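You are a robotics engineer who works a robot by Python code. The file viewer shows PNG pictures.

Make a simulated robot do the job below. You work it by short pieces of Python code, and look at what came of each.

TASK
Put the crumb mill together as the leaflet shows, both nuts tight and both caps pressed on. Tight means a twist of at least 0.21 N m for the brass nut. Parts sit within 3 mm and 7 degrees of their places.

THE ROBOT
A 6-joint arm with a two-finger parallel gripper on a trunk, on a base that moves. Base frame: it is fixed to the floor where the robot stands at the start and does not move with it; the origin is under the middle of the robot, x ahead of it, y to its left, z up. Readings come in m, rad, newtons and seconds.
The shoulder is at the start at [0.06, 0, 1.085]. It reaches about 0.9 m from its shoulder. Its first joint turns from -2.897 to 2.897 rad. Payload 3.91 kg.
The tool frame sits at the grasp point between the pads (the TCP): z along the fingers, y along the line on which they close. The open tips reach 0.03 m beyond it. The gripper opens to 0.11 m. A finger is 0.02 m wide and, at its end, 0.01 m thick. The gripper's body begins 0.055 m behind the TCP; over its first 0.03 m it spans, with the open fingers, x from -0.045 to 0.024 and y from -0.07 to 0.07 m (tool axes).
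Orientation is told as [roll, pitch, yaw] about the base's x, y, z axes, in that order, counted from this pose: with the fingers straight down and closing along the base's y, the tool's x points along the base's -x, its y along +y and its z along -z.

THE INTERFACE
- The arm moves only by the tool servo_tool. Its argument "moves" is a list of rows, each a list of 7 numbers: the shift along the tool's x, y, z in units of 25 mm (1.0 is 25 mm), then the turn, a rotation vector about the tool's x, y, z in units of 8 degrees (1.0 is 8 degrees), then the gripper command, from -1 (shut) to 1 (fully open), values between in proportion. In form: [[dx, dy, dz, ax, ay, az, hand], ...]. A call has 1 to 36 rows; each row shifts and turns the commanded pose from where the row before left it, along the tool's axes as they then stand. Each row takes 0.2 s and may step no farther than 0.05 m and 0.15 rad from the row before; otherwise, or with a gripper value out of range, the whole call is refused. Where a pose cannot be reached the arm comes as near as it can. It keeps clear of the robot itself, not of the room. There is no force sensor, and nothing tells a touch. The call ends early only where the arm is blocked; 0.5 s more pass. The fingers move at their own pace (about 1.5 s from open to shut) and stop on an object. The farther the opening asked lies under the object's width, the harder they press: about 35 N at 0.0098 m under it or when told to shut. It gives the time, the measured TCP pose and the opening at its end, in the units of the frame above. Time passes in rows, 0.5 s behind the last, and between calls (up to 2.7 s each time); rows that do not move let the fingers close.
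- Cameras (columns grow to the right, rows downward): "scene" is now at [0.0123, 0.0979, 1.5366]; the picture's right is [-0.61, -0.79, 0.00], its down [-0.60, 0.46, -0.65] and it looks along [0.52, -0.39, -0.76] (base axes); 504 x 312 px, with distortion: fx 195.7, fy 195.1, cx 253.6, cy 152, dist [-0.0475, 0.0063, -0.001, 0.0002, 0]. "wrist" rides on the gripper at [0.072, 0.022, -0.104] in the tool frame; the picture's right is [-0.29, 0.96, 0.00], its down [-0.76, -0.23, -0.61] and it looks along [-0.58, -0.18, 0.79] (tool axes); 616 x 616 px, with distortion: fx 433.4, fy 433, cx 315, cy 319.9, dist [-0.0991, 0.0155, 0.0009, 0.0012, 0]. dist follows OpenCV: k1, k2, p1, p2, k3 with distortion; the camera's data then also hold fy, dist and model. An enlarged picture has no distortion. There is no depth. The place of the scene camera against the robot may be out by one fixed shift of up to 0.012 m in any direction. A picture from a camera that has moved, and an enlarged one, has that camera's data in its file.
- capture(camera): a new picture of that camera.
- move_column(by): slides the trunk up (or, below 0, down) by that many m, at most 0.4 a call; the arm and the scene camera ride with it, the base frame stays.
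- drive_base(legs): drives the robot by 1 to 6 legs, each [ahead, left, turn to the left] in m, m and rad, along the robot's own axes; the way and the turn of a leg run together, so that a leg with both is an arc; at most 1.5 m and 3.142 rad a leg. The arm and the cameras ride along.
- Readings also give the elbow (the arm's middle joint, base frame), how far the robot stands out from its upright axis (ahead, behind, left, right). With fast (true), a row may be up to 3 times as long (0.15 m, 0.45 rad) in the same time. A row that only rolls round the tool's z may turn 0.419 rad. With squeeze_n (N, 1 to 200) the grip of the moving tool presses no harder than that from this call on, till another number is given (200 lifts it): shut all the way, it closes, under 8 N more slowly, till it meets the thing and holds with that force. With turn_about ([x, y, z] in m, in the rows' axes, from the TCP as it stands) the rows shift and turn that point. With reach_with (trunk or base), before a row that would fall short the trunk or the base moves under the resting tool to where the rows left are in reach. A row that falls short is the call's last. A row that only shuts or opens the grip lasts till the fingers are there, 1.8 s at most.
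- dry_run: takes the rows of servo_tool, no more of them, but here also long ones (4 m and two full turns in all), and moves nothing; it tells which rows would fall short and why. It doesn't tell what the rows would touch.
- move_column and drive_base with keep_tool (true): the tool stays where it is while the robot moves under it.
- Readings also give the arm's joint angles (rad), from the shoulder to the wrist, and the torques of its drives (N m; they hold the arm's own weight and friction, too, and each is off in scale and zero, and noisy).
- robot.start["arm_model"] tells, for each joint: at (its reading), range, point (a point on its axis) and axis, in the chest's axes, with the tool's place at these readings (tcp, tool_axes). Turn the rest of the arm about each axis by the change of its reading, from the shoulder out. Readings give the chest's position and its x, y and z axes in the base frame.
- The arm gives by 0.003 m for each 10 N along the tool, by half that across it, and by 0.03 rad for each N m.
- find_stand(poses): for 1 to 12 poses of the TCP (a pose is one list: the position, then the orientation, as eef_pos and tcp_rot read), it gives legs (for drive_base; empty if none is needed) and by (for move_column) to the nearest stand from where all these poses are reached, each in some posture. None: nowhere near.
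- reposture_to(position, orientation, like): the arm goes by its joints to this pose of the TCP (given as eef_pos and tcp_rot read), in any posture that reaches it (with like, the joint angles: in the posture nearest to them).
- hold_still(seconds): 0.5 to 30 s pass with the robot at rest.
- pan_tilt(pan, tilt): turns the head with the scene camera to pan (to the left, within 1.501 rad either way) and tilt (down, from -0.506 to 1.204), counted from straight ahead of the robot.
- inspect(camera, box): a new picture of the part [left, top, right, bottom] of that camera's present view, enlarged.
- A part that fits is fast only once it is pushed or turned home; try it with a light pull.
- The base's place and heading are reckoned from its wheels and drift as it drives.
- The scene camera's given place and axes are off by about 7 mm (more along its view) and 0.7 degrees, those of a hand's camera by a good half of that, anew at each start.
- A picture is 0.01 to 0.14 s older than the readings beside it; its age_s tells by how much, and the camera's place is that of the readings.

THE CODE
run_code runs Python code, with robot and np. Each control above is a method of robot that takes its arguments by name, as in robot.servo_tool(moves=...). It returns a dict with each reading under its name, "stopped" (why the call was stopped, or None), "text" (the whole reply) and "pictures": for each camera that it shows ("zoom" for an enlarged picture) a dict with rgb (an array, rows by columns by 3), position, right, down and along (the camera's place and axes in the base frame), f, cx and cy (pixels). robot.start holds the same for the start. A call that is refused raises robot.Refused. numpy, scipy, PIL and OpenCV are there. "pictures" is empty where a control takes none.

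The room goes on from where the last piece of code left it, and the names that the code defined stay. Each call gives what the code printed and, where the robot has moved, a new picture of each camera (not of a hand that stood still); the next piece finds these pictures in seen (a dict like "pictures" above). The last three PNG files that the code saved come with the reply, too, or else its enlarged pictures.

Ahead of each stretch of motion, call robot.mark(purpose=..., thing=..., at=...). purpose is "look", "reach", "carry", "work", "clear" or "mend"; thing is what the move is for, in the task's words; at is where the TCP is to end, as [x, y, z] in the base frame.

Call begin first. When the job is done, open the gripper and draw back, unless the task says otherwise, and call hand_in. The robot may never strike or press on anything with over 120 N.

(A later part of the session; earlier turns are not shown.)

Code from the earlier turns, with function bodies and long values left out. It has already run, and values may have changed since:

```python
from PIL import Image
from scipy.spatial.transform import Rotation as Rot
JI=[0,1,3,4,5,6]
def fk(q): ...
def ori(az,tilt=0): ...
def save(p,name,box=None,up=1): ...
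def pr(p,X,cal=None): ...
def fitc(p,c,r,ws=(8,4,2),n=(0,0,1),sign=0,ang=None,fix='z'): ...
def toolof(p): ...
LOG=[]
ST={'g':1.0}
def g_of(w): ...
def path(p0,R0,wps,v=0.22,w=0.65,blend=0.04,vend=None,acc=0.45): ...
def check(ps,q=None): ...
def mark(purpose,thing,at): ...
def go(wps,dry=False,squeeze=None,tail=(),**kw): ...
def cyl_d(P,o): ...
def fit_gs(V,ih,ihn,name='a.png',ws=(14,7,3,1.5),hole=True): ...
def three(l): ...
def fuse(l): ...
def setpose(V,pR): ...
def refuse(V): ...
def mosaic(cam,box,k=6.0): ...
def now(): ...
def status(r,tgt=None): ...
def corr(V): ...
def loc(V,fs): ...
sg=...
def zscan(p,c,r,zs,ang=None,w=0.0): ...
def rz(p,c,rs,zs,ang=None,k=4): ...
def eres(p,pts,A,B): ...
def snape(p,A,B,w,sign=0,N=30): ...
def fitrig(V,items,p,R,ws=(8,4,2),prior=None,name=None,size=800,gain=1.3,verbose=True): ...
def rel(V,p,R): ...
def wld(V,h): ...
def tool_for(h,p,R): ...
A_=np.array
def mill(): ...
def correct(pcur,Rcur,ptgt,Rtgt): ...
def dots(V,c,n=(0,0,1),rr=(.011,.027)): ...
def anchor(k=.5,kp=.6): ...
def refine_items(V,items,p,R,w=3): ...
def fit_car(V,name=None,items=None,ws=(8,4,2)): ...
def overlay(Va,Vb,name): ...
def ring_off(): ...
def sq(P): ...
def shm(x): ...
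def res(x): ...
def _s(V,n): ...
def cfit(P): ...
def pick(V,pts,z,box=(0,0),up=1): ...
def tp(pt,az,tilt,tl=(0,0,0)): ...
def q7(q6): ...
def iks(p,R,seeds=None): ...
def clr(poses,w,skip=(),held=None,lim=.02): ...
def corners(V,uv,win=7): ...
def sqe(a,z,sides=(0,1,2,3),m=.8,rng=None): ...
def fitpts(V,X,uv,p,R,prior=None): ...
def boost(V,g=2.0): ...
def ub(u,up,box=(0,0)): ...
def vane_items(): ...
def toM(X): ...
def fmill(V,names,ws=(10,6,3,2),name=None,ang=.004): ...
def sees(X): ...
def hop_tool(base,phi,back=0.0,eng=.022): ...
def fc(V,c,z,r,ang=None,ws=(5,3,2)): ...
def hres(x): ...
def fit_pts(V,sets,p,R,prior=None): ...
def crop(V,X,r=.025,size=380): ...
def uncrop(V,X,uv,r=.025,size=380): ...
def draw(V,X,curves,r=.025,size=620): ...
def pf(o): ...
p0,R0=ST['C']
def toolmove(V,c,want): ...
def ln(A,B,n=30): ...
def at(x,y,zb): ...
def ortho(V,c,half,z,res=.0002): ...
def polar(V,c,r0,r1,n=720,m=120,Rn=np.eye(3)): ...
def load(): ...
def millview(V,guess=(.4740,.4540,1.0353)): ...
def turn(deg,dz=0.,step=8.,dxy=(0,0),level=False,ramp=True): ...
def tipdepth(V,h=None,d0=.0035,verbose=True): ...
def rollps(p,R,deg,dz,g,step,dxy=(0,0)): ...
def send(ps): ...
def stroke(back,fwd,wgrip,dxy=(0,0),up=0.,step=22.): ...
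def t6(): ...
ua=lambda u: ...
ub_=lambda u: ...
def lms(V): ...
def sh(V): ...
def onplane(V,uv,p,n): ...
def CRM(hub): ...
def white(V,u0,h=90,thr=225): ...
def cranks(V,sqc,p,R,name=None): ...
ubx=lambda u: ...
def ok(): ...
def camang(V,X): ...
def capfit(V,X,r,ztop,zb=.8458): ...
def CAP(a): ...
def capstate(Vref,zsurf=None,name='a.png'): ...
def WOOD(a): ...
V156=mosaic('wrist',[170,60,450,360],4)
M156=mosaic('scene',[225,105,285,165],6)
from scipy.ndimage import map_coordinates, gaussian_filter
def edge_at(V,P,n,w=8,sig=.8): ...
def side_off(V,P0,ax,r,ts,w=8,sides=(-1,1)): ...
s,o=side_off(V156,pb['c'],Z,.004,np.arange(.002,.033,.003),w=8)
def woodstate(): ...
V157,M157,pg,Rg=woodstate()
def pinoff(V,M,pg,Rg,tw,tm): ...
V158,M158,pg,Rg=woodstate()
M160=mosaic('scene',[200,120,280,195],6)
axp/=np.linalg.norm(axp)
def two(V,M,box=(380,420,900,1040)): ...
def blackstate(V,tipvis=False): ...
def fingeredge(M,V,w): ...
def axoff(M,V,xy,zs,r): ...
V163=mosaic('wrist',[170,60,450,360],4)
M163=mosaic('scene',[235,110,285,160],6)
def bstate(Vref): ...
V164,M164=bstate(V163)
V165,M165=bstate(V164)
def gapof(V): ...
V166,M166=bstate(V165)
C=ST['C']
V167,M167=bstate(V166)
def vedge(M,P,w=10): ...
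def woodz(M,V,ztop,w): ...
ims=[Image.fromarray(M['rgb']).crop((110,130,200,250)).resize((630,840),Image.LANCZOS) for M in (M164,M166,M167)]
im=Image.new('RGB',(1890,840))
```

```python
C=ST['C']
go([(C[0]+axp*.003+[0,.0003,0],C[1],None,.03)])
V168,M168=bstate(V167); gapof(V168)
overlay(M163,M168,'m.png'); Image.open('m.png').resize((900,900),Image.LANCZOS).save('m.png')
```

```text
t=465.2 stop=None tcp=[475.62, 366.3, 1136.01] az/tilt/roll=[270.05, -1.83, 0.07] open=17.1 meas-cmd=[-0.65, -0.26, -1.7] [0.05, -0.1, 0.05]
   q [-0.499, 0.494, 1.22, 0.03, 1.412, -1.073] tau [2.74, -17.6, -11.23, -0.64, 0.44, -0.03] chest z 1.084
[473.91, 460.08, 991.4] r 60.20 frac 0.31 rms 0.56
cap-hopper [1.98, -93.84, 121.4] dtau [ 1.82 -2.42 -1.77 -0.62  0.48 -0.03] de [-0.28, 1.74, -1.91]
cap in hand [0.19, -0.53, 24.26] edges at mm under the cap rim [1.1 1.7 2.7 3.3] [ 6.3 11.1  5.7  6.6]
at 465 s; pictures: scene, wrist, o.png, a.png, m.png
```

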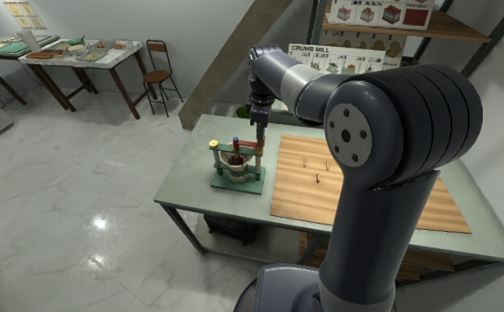

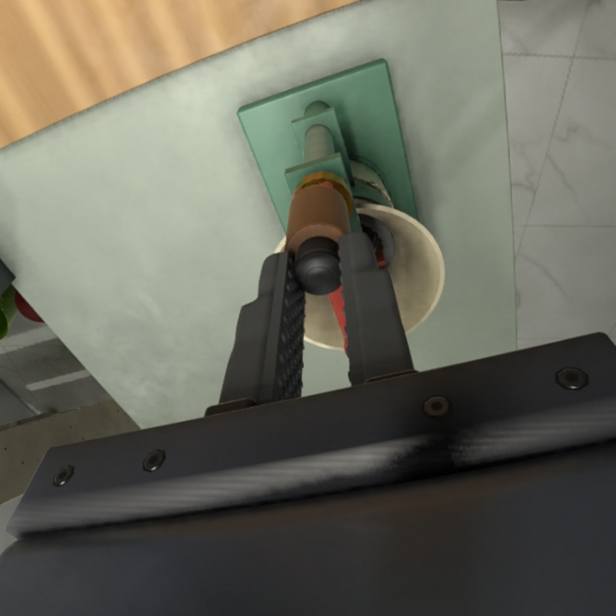

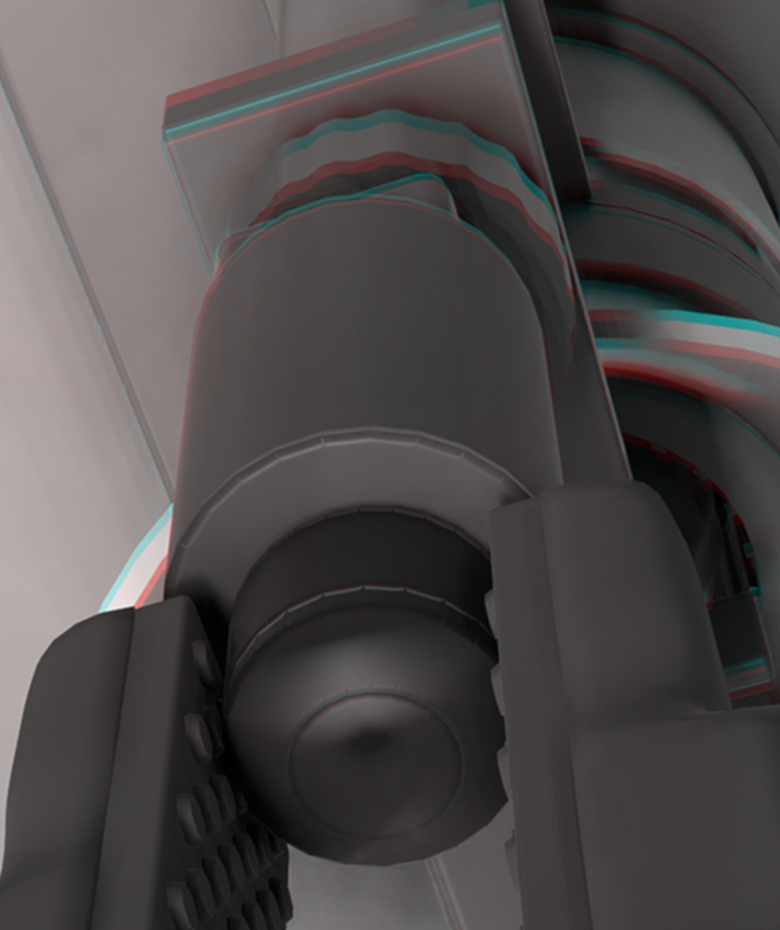

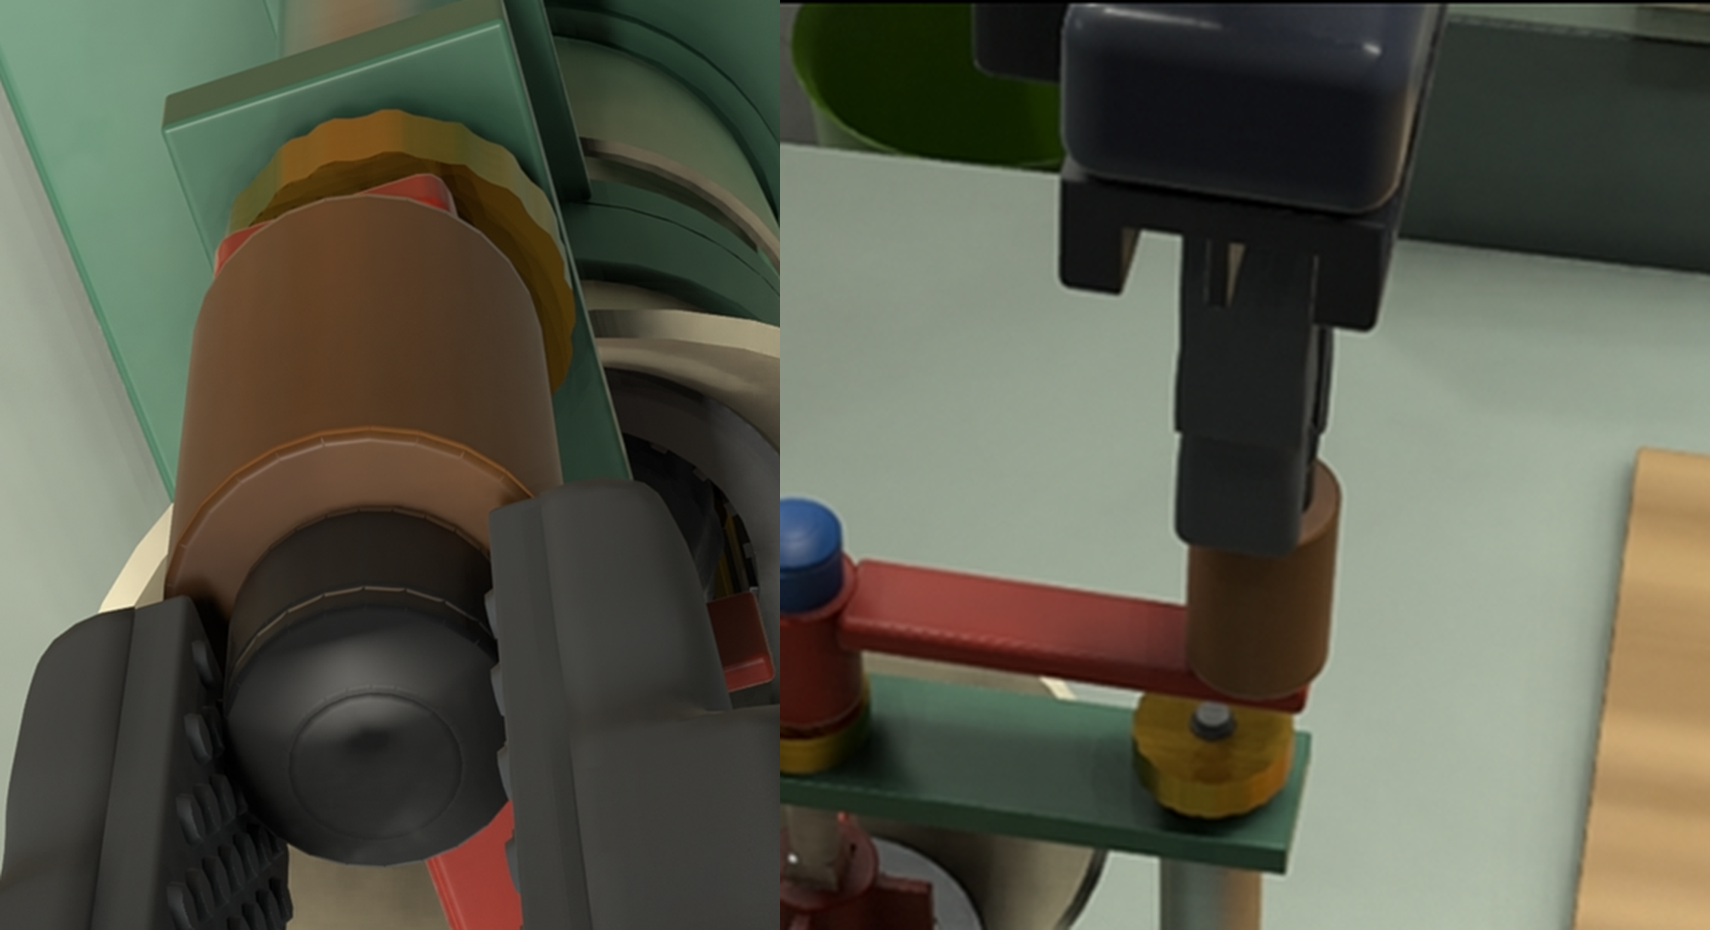

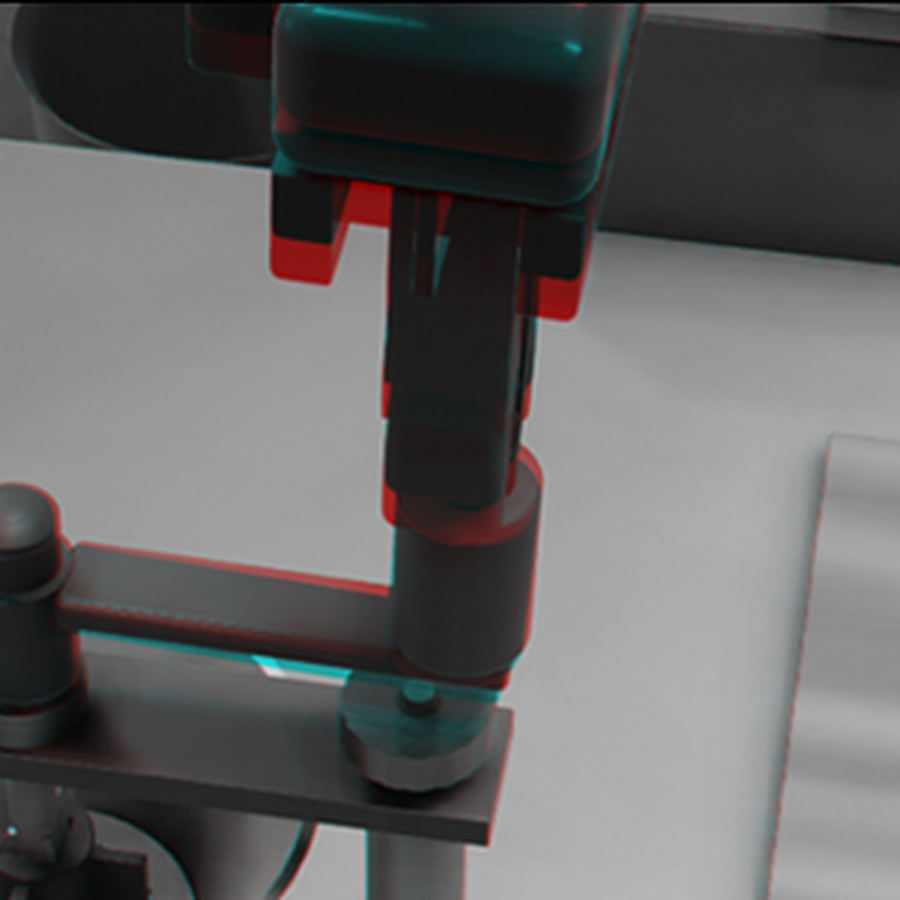

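```python
C=ST['C']; pd=C[0]-axp*.0058+[0,-.0002,0]; g_old=ST['g']; g1=g_of(.036)
R=ori(270); fin=A_([.47,.29,1.25])
ST['g']=g1; ps2=path(pd,C[1],[(pd+axp*.05,C[1],None,.15),(fin,R,1.0)],blend=.03); ST['g']=g_old
print(check(ps2)[:,6].max())
mark('clear','black cap',fin)
send([((pd+C[0])/2,C[1],g_old),(pd,C[1],g_old),(pd,C[1],g_old),(pd,C[1],g1)]+ps2)
M169=mosaic('scene',[200,120,280,200],6); Image.fromarray(M169['rgb']).resize((M169['rgb'].shape[1]*3,M169['rgb'].shape[0]*3),Image.LANCZOS).save('m.png')
V169=mosaic('wrist',[190,110,470,390],5); save(V169['rgb'],'a.png')
```

```text
1.8093237395308602e-05
t=467.9 stop=None tcp=[469.79, 288.56, 1249.06] az/tilt/roll=[270.0, -0.19, 0.13] open=110.4 meas-cmd=[-0.21, -1.44, -0.94] [0.19, 0.13, 0.0]
   q [-0.363, 0.368, 1.054, 0.005, 1.719, -1.204] tau [0.44, -12.68, -10.21, -0.12, 0.0, 0.05] chest z 1.084
at 468 s; pictures: scene, wrist, m.png, a.png
```

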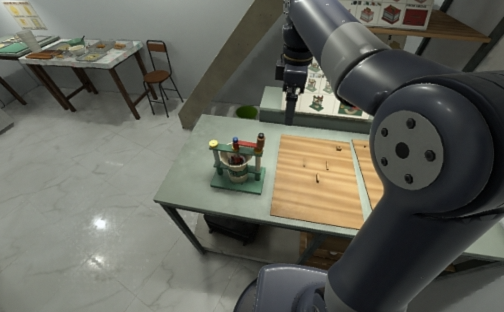

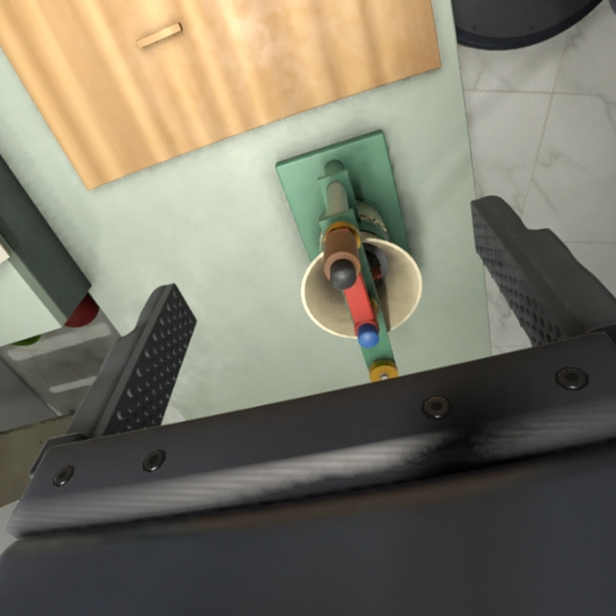

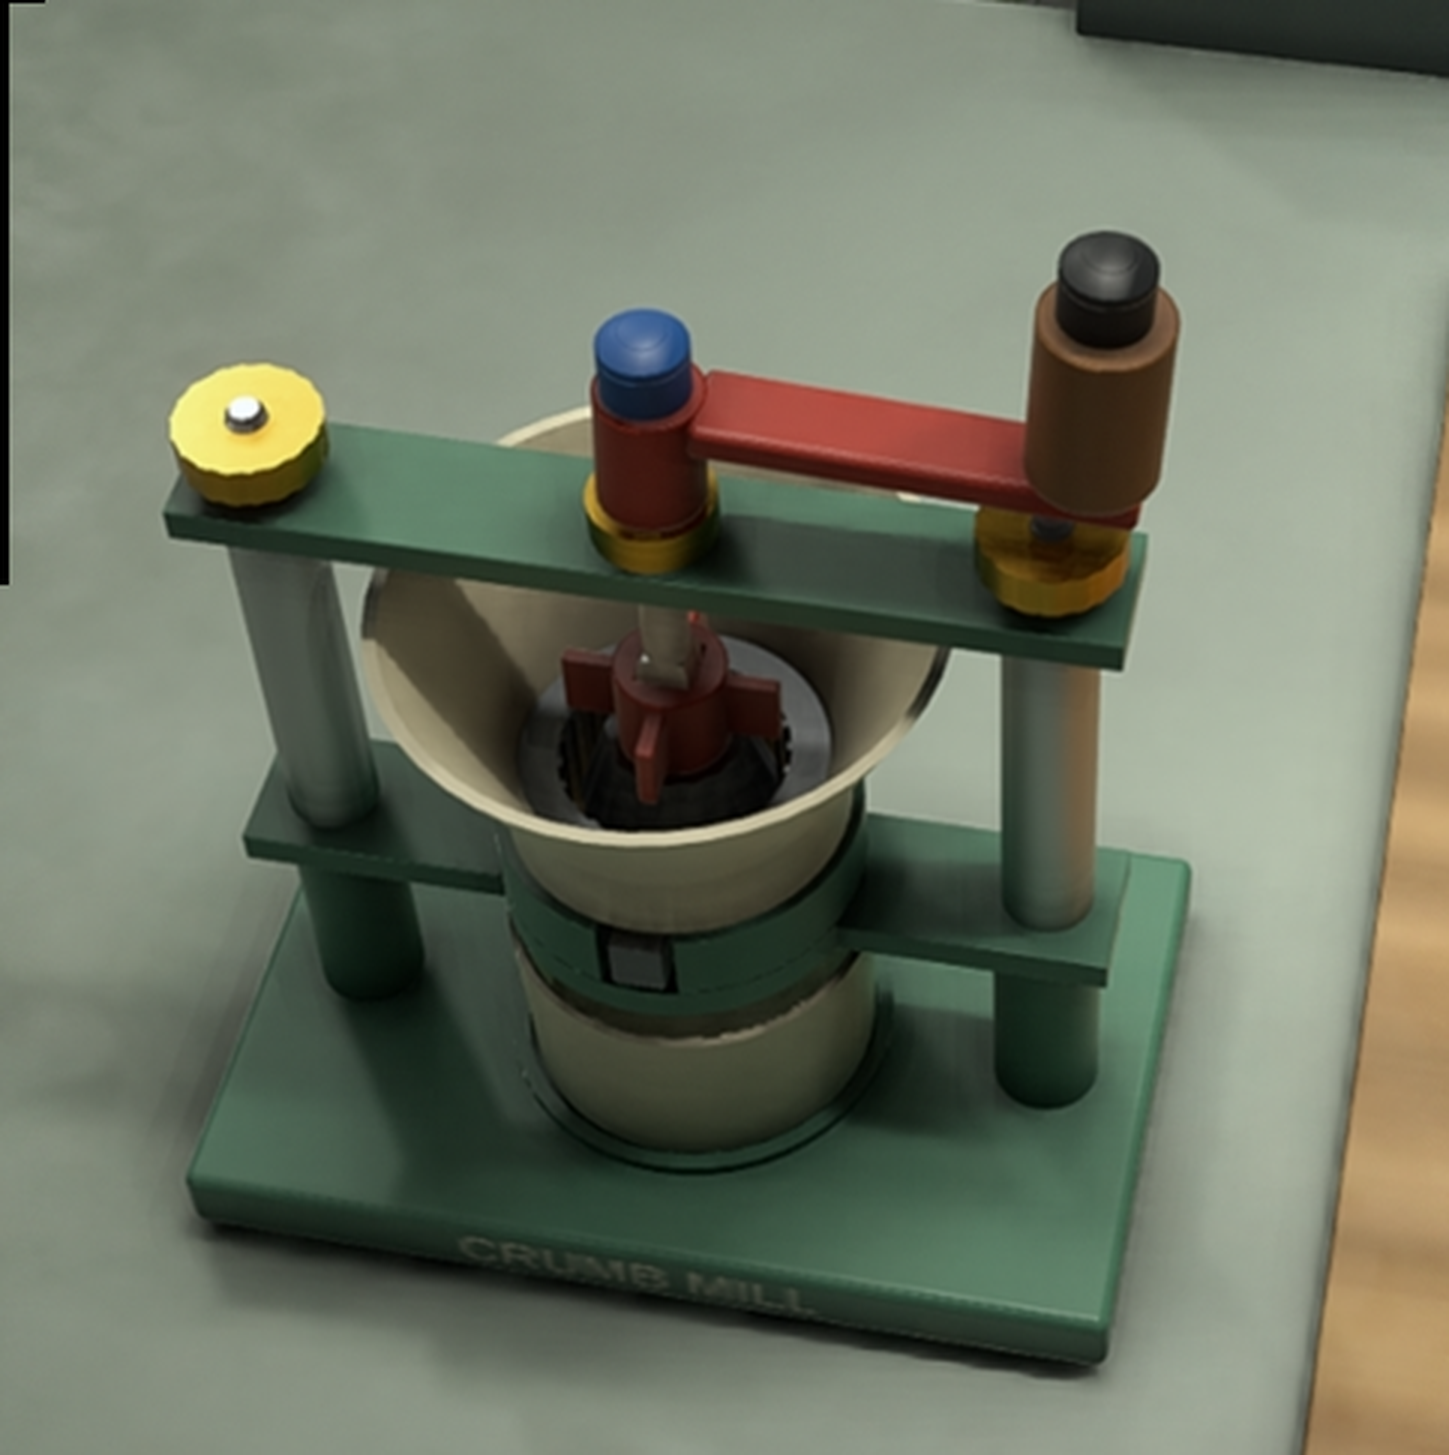

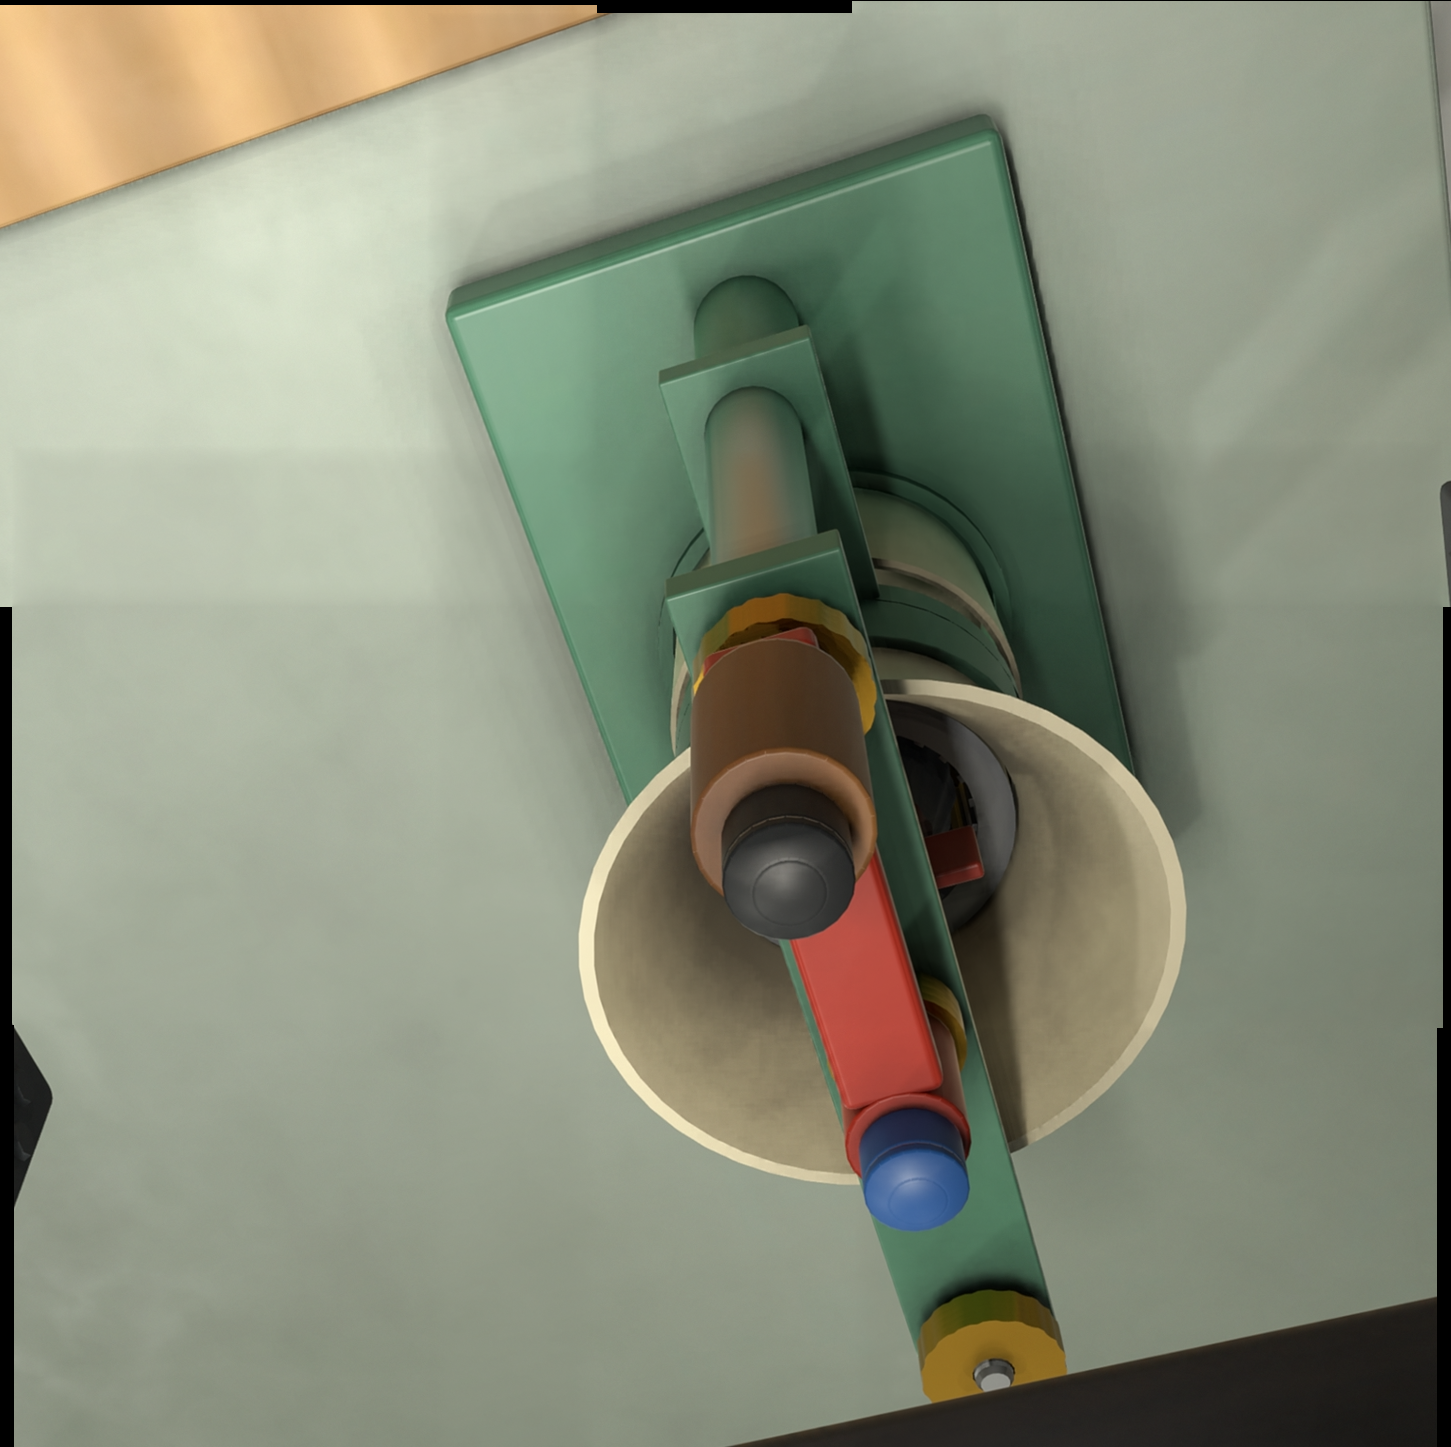

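```python
overlay(M160,M169,'o.png'); q=Image.open('o.png'); q.resize((q.width*3,q.height*3),Image.LANCZOS).save('o.png')
L=mosaic('scene',[283,60,375,125],6); Image.fromarray(L['rgb']).resize((L['rgb'].shape[1]*2,L['rgb'].shape[0]*2),Image.LANCZOS).save('l.png')
T=mosaic('scene',[265,125,395,235],6); save(T['rgb'],'t.png')
def tri2(V,M,c,r,half=55,ws=(14,8,5,3,2)):
    us=[]
    for X,w in ((V,ws),(M,(5,4,3,2))):
        a=camang(X,c); o=fitc(X,c,r,ws=w,ang=np.linspace(a-half,a+half,40),fix='r') if False else None
    return us
# near rims in the scene picture: cap's lower rim and the rim of what it sits on
for name,c,r0,r1 in (('black',A_([.4748,.3662,1.0975]),.009,.01295),('blue',A_([.4748,.4530,1.0635]),.009,.011)):
    for X,lab in ((M169,'scene'),(V169,'wrist')):
        a=np.radians(camang(X,c)); e=A_([np.cos(a),np.sin(a),0]); ts=np.arange(-.012,.022,.0001)
        U=A_([pr(X,c+e*r0+[0,0,t])[0] for t in ts]); im=X['rgb'].astype(float)
        prof=np.stack([map_coordinates(im[...,k],[U[:,1],U[:,0]],order=1) for k in range(3)],1); g=np.linalg.norm(np.gradient(gaussian_filter(prof,(2,0)),axis=0),axis=1)
        from scipy.signal import find_peaks
        k,_=find_peaks(g,height=g.max()*.2); v=X['position']-c; el=v[2]/np.hypot(v[0],v[1])
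        print(name,lab,'edges',np.round(ts[k]*1000,1),'step expected at contact %.1f'%((r1-r0)*el*1000))
```

```text
black scene edges [-4.  -1.1  1.7 10.6 12.  13.6 17.7 19.8] step expected at contact 3.9
black wrist edges [-11.7 -10.7  -9.9  -3.1  -1.7   6.9   7.5  17.6  18.3  19. ] step expected at contact 6.6
blue scene edges [-1.6  0.8 12.7 18.9] step expected at contact 2.0
blue wrist edges [-6.1 -5.4 -4.7 -2.6 -1.9 -1.2  7.2  8.   9.8 10.5 11.4 17.  17.7 18.4] step expected at contact 2.4
at 468 s; pictures: o.png, l.png, t.png
```

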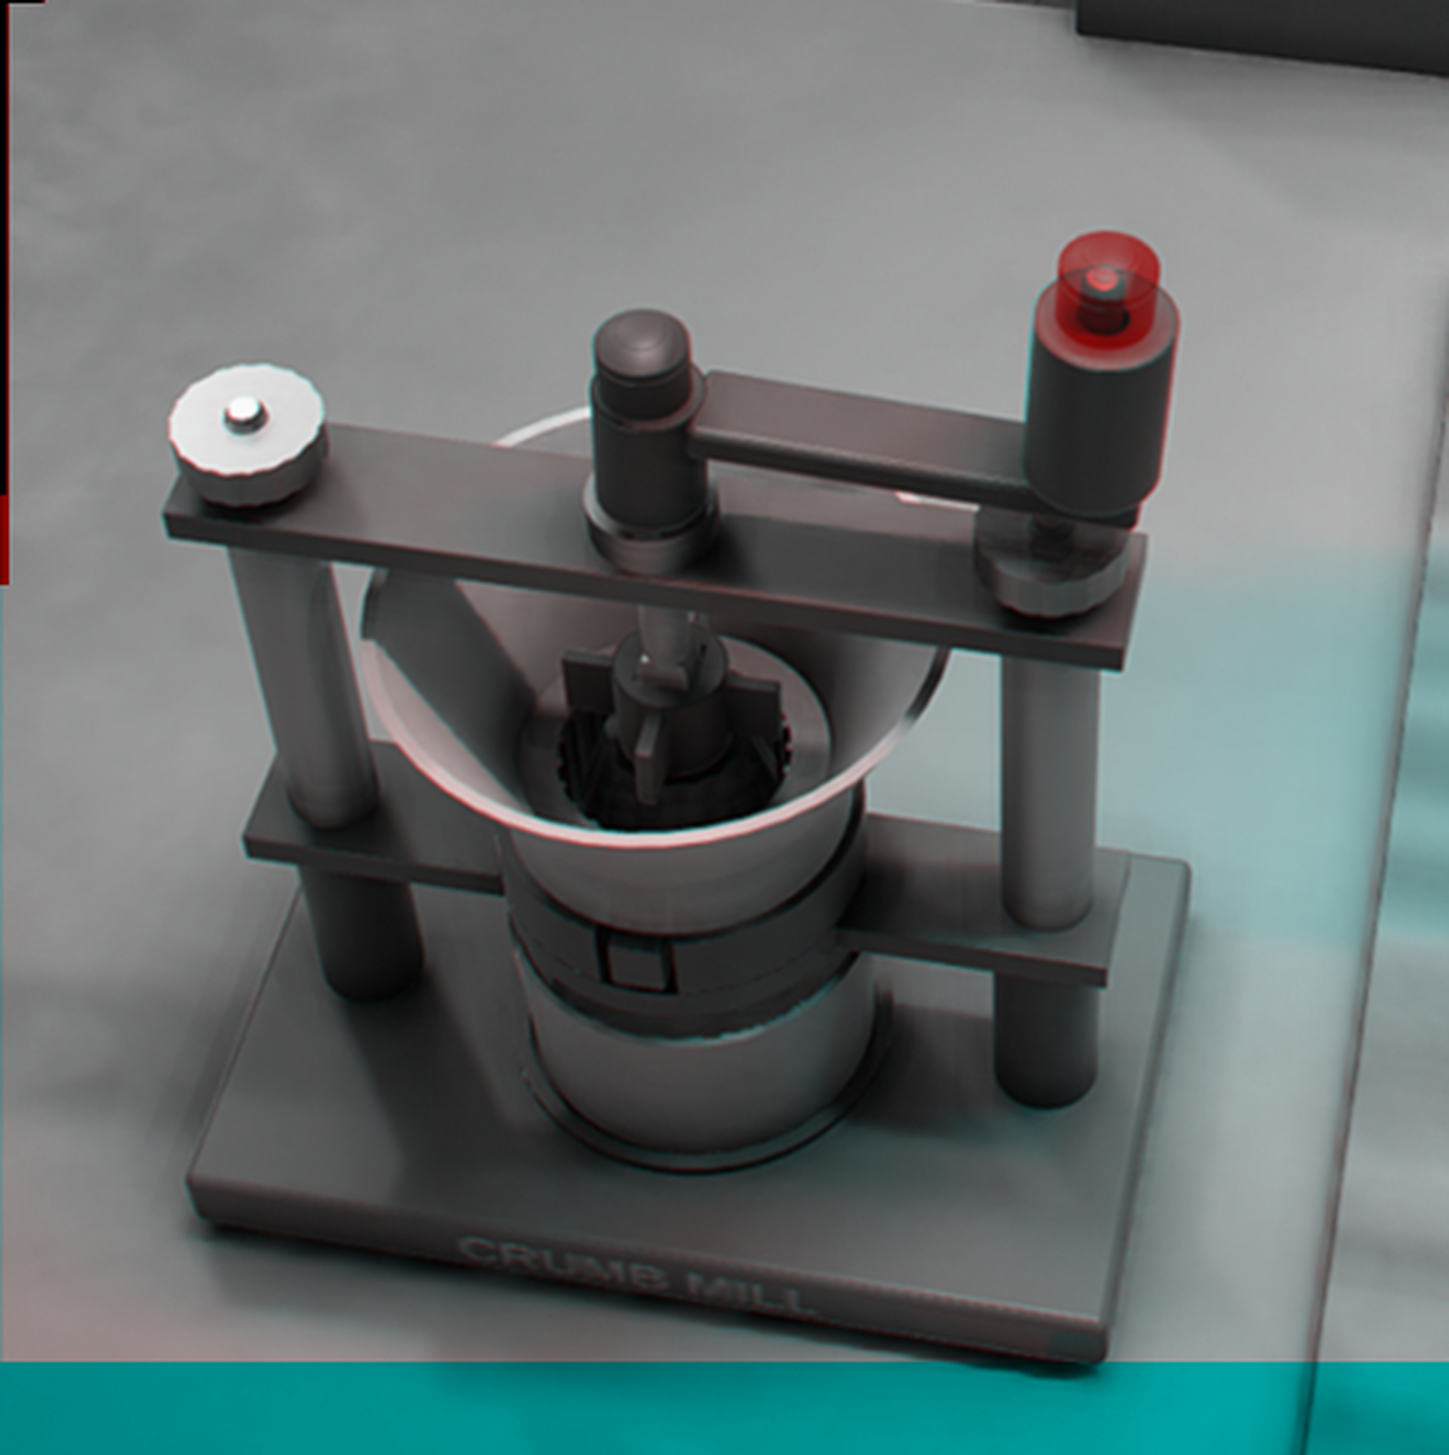

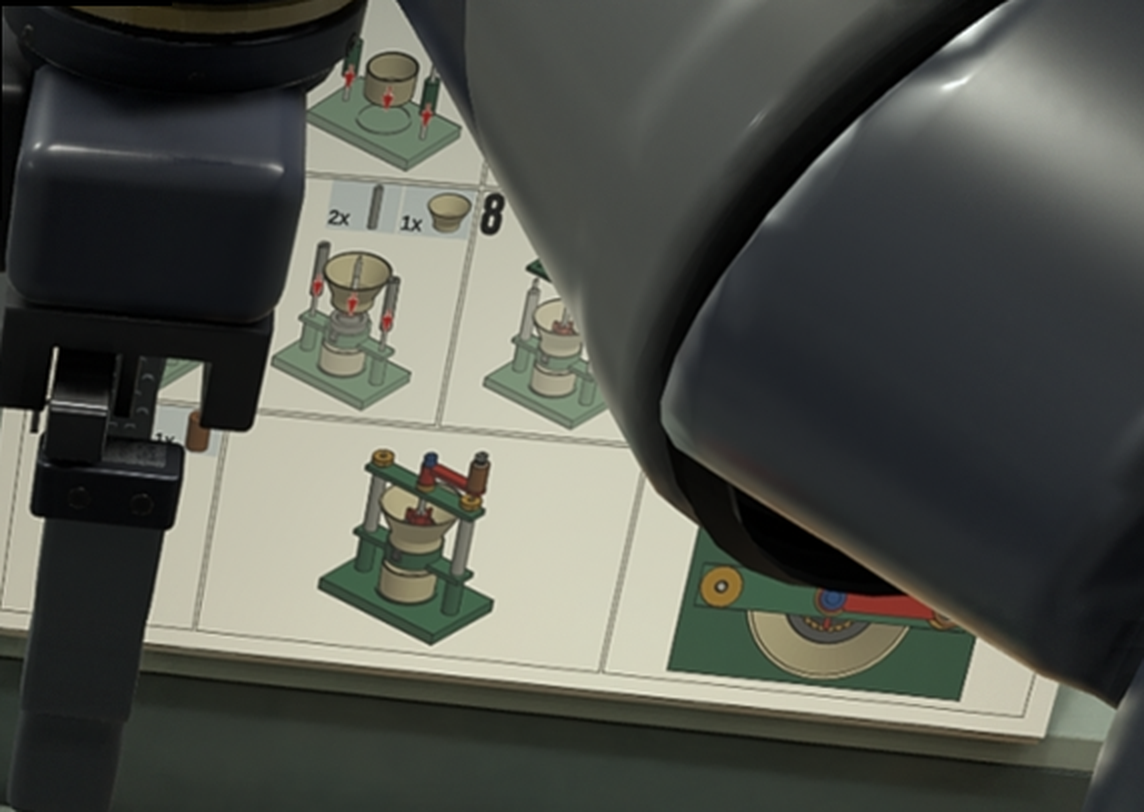

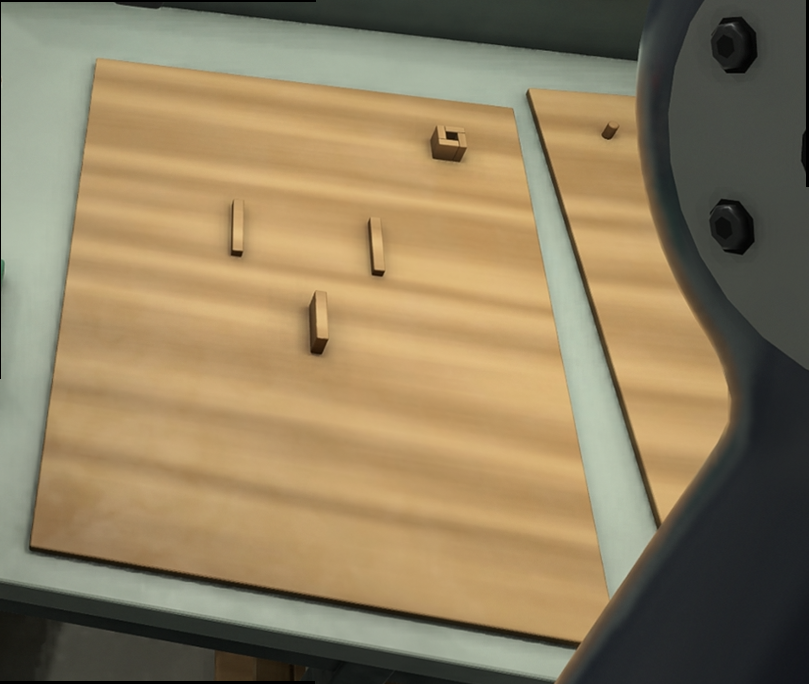

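```python
am=robot.start['arm_model']; print(am.keys() if isinstance(am,dict) else type(am))
print(type(LOG[-1]), list(LOG[-1].keys()) if isinstance(LOG[-1],dict) else None)
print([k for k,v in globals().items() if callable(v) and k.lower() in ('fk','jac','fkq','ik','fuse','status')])
print(am)
print(JI)
import cv2
def track(Va,Vb,box):
    a=cv2.cvtColor(Va['rgb'],cv2.COLOR_RGB2GRAY).astype(np.float32); b=cv2.cvtColor(Vb['rgb'],cv2.COLOR_RGB2GRAY).astype(np.float32)
    f=lambda x: cv2.GaussianBlur(x,(0,0),.8)-cv2.GaussianBlur(x,(0,0),3)
    a,b=f(a),f(b); l,t,r,bo=box; T=a[t:bo,l:r]; S=b[t-8:bo+8,l-8:r+8]; c=cv2.matchTemplate(S,T,cv2.TM_CCOEFF_NORMED); j,i=np.unravel_index(c.argmax(),c.shape)
    j=min(max(j,1),15); i=min(max(i,1),15)
    dy=.5*(c[j-1,i]-c[j+1,i])/(c[j-1,i]-2*c[j,i]+c[j+1,i]); dx=.5*(c[j,i-1]-c[j,i+1])/(c[j,i-1]-2*c[j,i]+c[j,i+1])
    return round(float(i-8+dx),2),round(float(j-8+dy),2)
B=lambda l,t,r,b:(int(380+l/1.5),int(420+t/1.5),int(380+r/1.5),int(420+b/1.5))
for n,V in (('164',V164),('165',V165),('166',V166),('167',V167),('168',V168)):
    print(n,'finger',track(V163,V,B(500,470,640,560)),'shoulder',track(V163,V,B(270,575,470,640)),'dome ring',track(V163,V,B(280,675,470,760)))
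```

```text
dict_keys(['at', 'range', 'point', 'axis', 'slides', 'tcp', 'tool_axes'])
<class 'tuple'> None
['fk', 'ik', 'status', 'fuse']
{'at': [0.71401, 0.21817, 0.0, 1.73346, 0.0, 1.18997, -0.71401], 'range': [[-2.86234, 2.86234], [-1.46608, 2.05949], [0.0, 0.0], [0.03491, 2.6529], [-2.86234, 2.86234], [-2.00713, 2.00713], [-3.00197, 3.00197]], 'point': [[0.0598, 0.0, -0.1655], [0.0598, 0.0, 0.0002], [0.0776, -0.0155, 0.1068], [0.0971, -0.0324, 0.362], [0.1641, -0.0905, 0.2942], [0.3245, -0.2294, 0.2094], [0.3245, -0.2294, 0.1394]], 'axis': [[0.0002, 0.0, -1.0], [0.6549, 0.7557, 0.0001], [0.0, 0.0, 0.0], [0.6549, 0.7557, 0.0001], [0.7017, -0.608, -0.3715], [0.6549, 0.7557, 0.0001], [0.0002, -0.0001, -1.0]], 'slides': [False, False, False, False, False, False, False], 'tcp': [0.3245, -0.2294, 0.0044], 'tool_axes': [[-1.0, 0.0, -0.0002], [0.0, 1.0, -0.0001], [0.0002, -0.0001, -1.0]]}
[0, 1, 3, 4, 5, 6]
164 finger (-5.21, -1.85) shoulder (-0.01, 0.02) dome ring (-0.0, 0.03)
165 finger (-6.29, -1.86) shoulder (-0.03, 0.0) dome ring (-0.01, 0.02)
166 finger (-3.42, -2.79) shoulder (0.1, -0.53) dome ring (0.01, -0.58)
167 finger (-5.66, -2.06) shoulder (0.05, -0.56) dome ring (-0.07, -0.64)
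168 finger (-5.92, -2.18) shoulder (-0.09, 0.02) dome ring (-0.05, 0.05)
at 468 s; pictures: none, as the robot has not moved
```

```python
import dis
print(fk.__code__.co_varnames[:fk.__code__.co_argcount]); 
q=np.array([-0.501,0.496,1.223,0.028,1.407,-1.07])
o=fk(q); print(type(o),[np.shape(x) for x in o])
def J6(q,off):
    p0,R0=fk(q)[:2]; P0=p0+R0@off; J=np.zeros((6,6))
    for i in range(6):
        d=np.zeros(6); d[i]=1e-5; p,R=fk(q+d)[:2]; J[:3,i]=(p+R@off-P0)/1e-5; J[3:,i]=Rot.from_matrix(R@R0.T).as_rotvec()/1e-5
    return J,R0
J,R0=J6(q,A_([.001,0,.031]))
base=A_([0.85,-15.4,-9.53,0.04,-0.07,0.0]); sg=A_([.25,.25,.15,.07,.05,.05])
for n,t in (('164',[0.41,-15.39,-9.52,0.08,-0.06,0.04]),('165',[0.27,-12.83,-7.57,0.45,-0.26,-0.02]),('166',[0.21,-9.72,-4.7,0.59,-0.42,-0.04]),('167',[1.14,-16.17,-10.29,-0.27,0.21,-0.02]),('168',[2.74,-17.6,-11.23,-0.64,0.44,-0.03])):
    dt=A_(t)-base
    F,res=np.linalg.lstsq((J[:3].T)/sg[:,None],dt/sg,rcond=None)[:2]
    A=np.vstack([J.T/sg[:,None],np.c_[np.zeros((3,3)),np.eye(3)/.1]]); W_=np.linalg.lstsq(A,np.r_[dt/sg,0,0,0],rcond=None)[0]
    print(n,'force of the tool on the cap, tool axes',np.round(R0.T@F,1),'res',np.round(res,1),'with moments',np.round(R0.T@W_[:3],1),np.round(R0.T@W_[3:],3))
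```

```text
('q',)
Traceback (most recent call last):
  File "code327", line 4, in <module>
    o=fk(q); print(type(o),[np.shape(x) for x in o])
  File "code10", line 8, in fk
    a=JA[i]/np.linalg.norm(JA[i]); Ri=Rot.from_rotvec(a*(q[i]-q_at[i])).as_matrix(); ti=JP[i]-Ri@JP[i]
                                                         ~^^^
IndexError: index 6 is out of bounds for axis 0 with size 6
at 468 s; pictures: none, as the robot has not moved
```

```python
def fk6(q):
    z=np.zeros(7); z[JI]=q; return fk(z)
o=fk6(q); print([np.shape(x) for x in o])
def J6(q,off):
    p0,R0=fk6(q)[:2]; P0=p0+R0@off; J=np.zeros((6,6))
    for i in range(6):
        d=np.zeros(6); d[i]=1e-5; p,R=fk6(q+d)[:2]; J[:3,i]=(p+R@off-P0)/1e-5; J[3:,i]=Rot.from_matrix(R@R0.T).as_rotvec()/1e-5
    return J,R0
J,R0=J6(q,A_([.001,0,.031]))
base=A_([0.85,-15.4,-9.53,0.04,-0.07,0.0]); sg=A_([.25,.25,.15,.07,.05,.05])
def est(J,R0,dt,n):
    F,res=np.linalg.lstsq((J[:3].T)/sg[:,None],dt/sg,rcond=None)[:2]
    A=np.vstack([J.T/sg[:,None],np.c_[np.zeros((3,3)),np.eye(3)/.1]]); W_=np.linalg.lstsq(A,np.r_[dt/sg,0,0,0],rcond=None)[0]
    print(n,'force on the cap, tool axes',np.round(R0.T@F,1),'res',np.round(res,1),'with moments',np.round(R0.T@W_[:3],1),np.round(R0.T@W_[3:],3))
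for n,t in (('164',[0.41,-15.39,-9.52,0.08,-0.06,0.04]),('165',[0.27,-12.83,-7.57,0.45,-0.26,-0.02]),('166',[0.21,-9.72,-4.7,0.59,-0.42,-0.04]),('167',[1.14,-16.17,-10.29,-0.27,0.21,-0.02]),('168',[2.74,-17.6,-11.23,-0.64,0.44,-0.03])):
    est(J,R0,A_(t)-base,n)
Jb,Rb=J6(A_([-0.656,0.663,1.087,0.002,1.388,-0.916]),A_([0,0,.028])); bb_=A_([.85,-17.5,-9.55,-.03,-.03,0])
for n,t in (('151',[1.32,-15.6,-6.51,-0.08,0.05,-0.02]),('152',[1.88,-10.55,-2.38,-0.33,0.04,-0.04]),('max',[0.65,-7.08,-0.22,-0.28,-0.03,0]),('153',[0.72,-19.01,-10.96,-0.25,0.3,0.04])):
    est(Jb,Rb,A_(t)-bb_,n)
```

```text
[(3,), (3, 3)]
164 force on the cap, tool axes [-0.3  0.2  0. ] res [2.2] with moments [-0.5  0.3  0. ] [0.029 0.056 0.023]
165 force on the cap, tool axes [-1.7  0.2  6.1] res [5.3] with moments [-1.4  0.3  6.2] [ 0.038 -0.084 -0.009]
166 force on the cap, tool axes [-2.3  0.  14.2] res [42.1] with moments [-1.5  0.6 14.3] [ 0.146 -0.204 -0.018]
167 force on the cap, tool axes [ 1.5  0.3 -2.6] res [8.7] with moments [ 1.1  0.1 -2.6] [-0.06   0.096 -0.024]
168 force on the cap, tool axes [ 3.7  0.2 -6.1] res [17.3] with moments [ 3.6 -0.4 -6.2] [-0.162  0.004 -0.014]
151 force on the cap, tool axes [0.8 0.4 6.1] res [62.6] with moments [1.7 1.2 6.2] [ 0.186 -0.219 -0.008]
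152 force on the cap, tool axes [ 1.9 -0.1 17.2] res [154.8] with moments [ 3.1  1.2 17.3] [ 0.313 -0.321 -0.024]
max force on the cap, tool axes [ 1.   0.2 23.9] res [171.5] with moments [ 1.9  1.9 24.1] [ 0.438 -0.188 -0.015]
153 force on the cap, tool axes [ 1.2  0.5 -4.2] res [21.9] with moments [ 0.6  0.3 -4.3] [-0.051  0.175  0.018]
at 468 s; pictures: none, as the robot has not moved
```

Request:
hand_in()

```text
Handed in.
```

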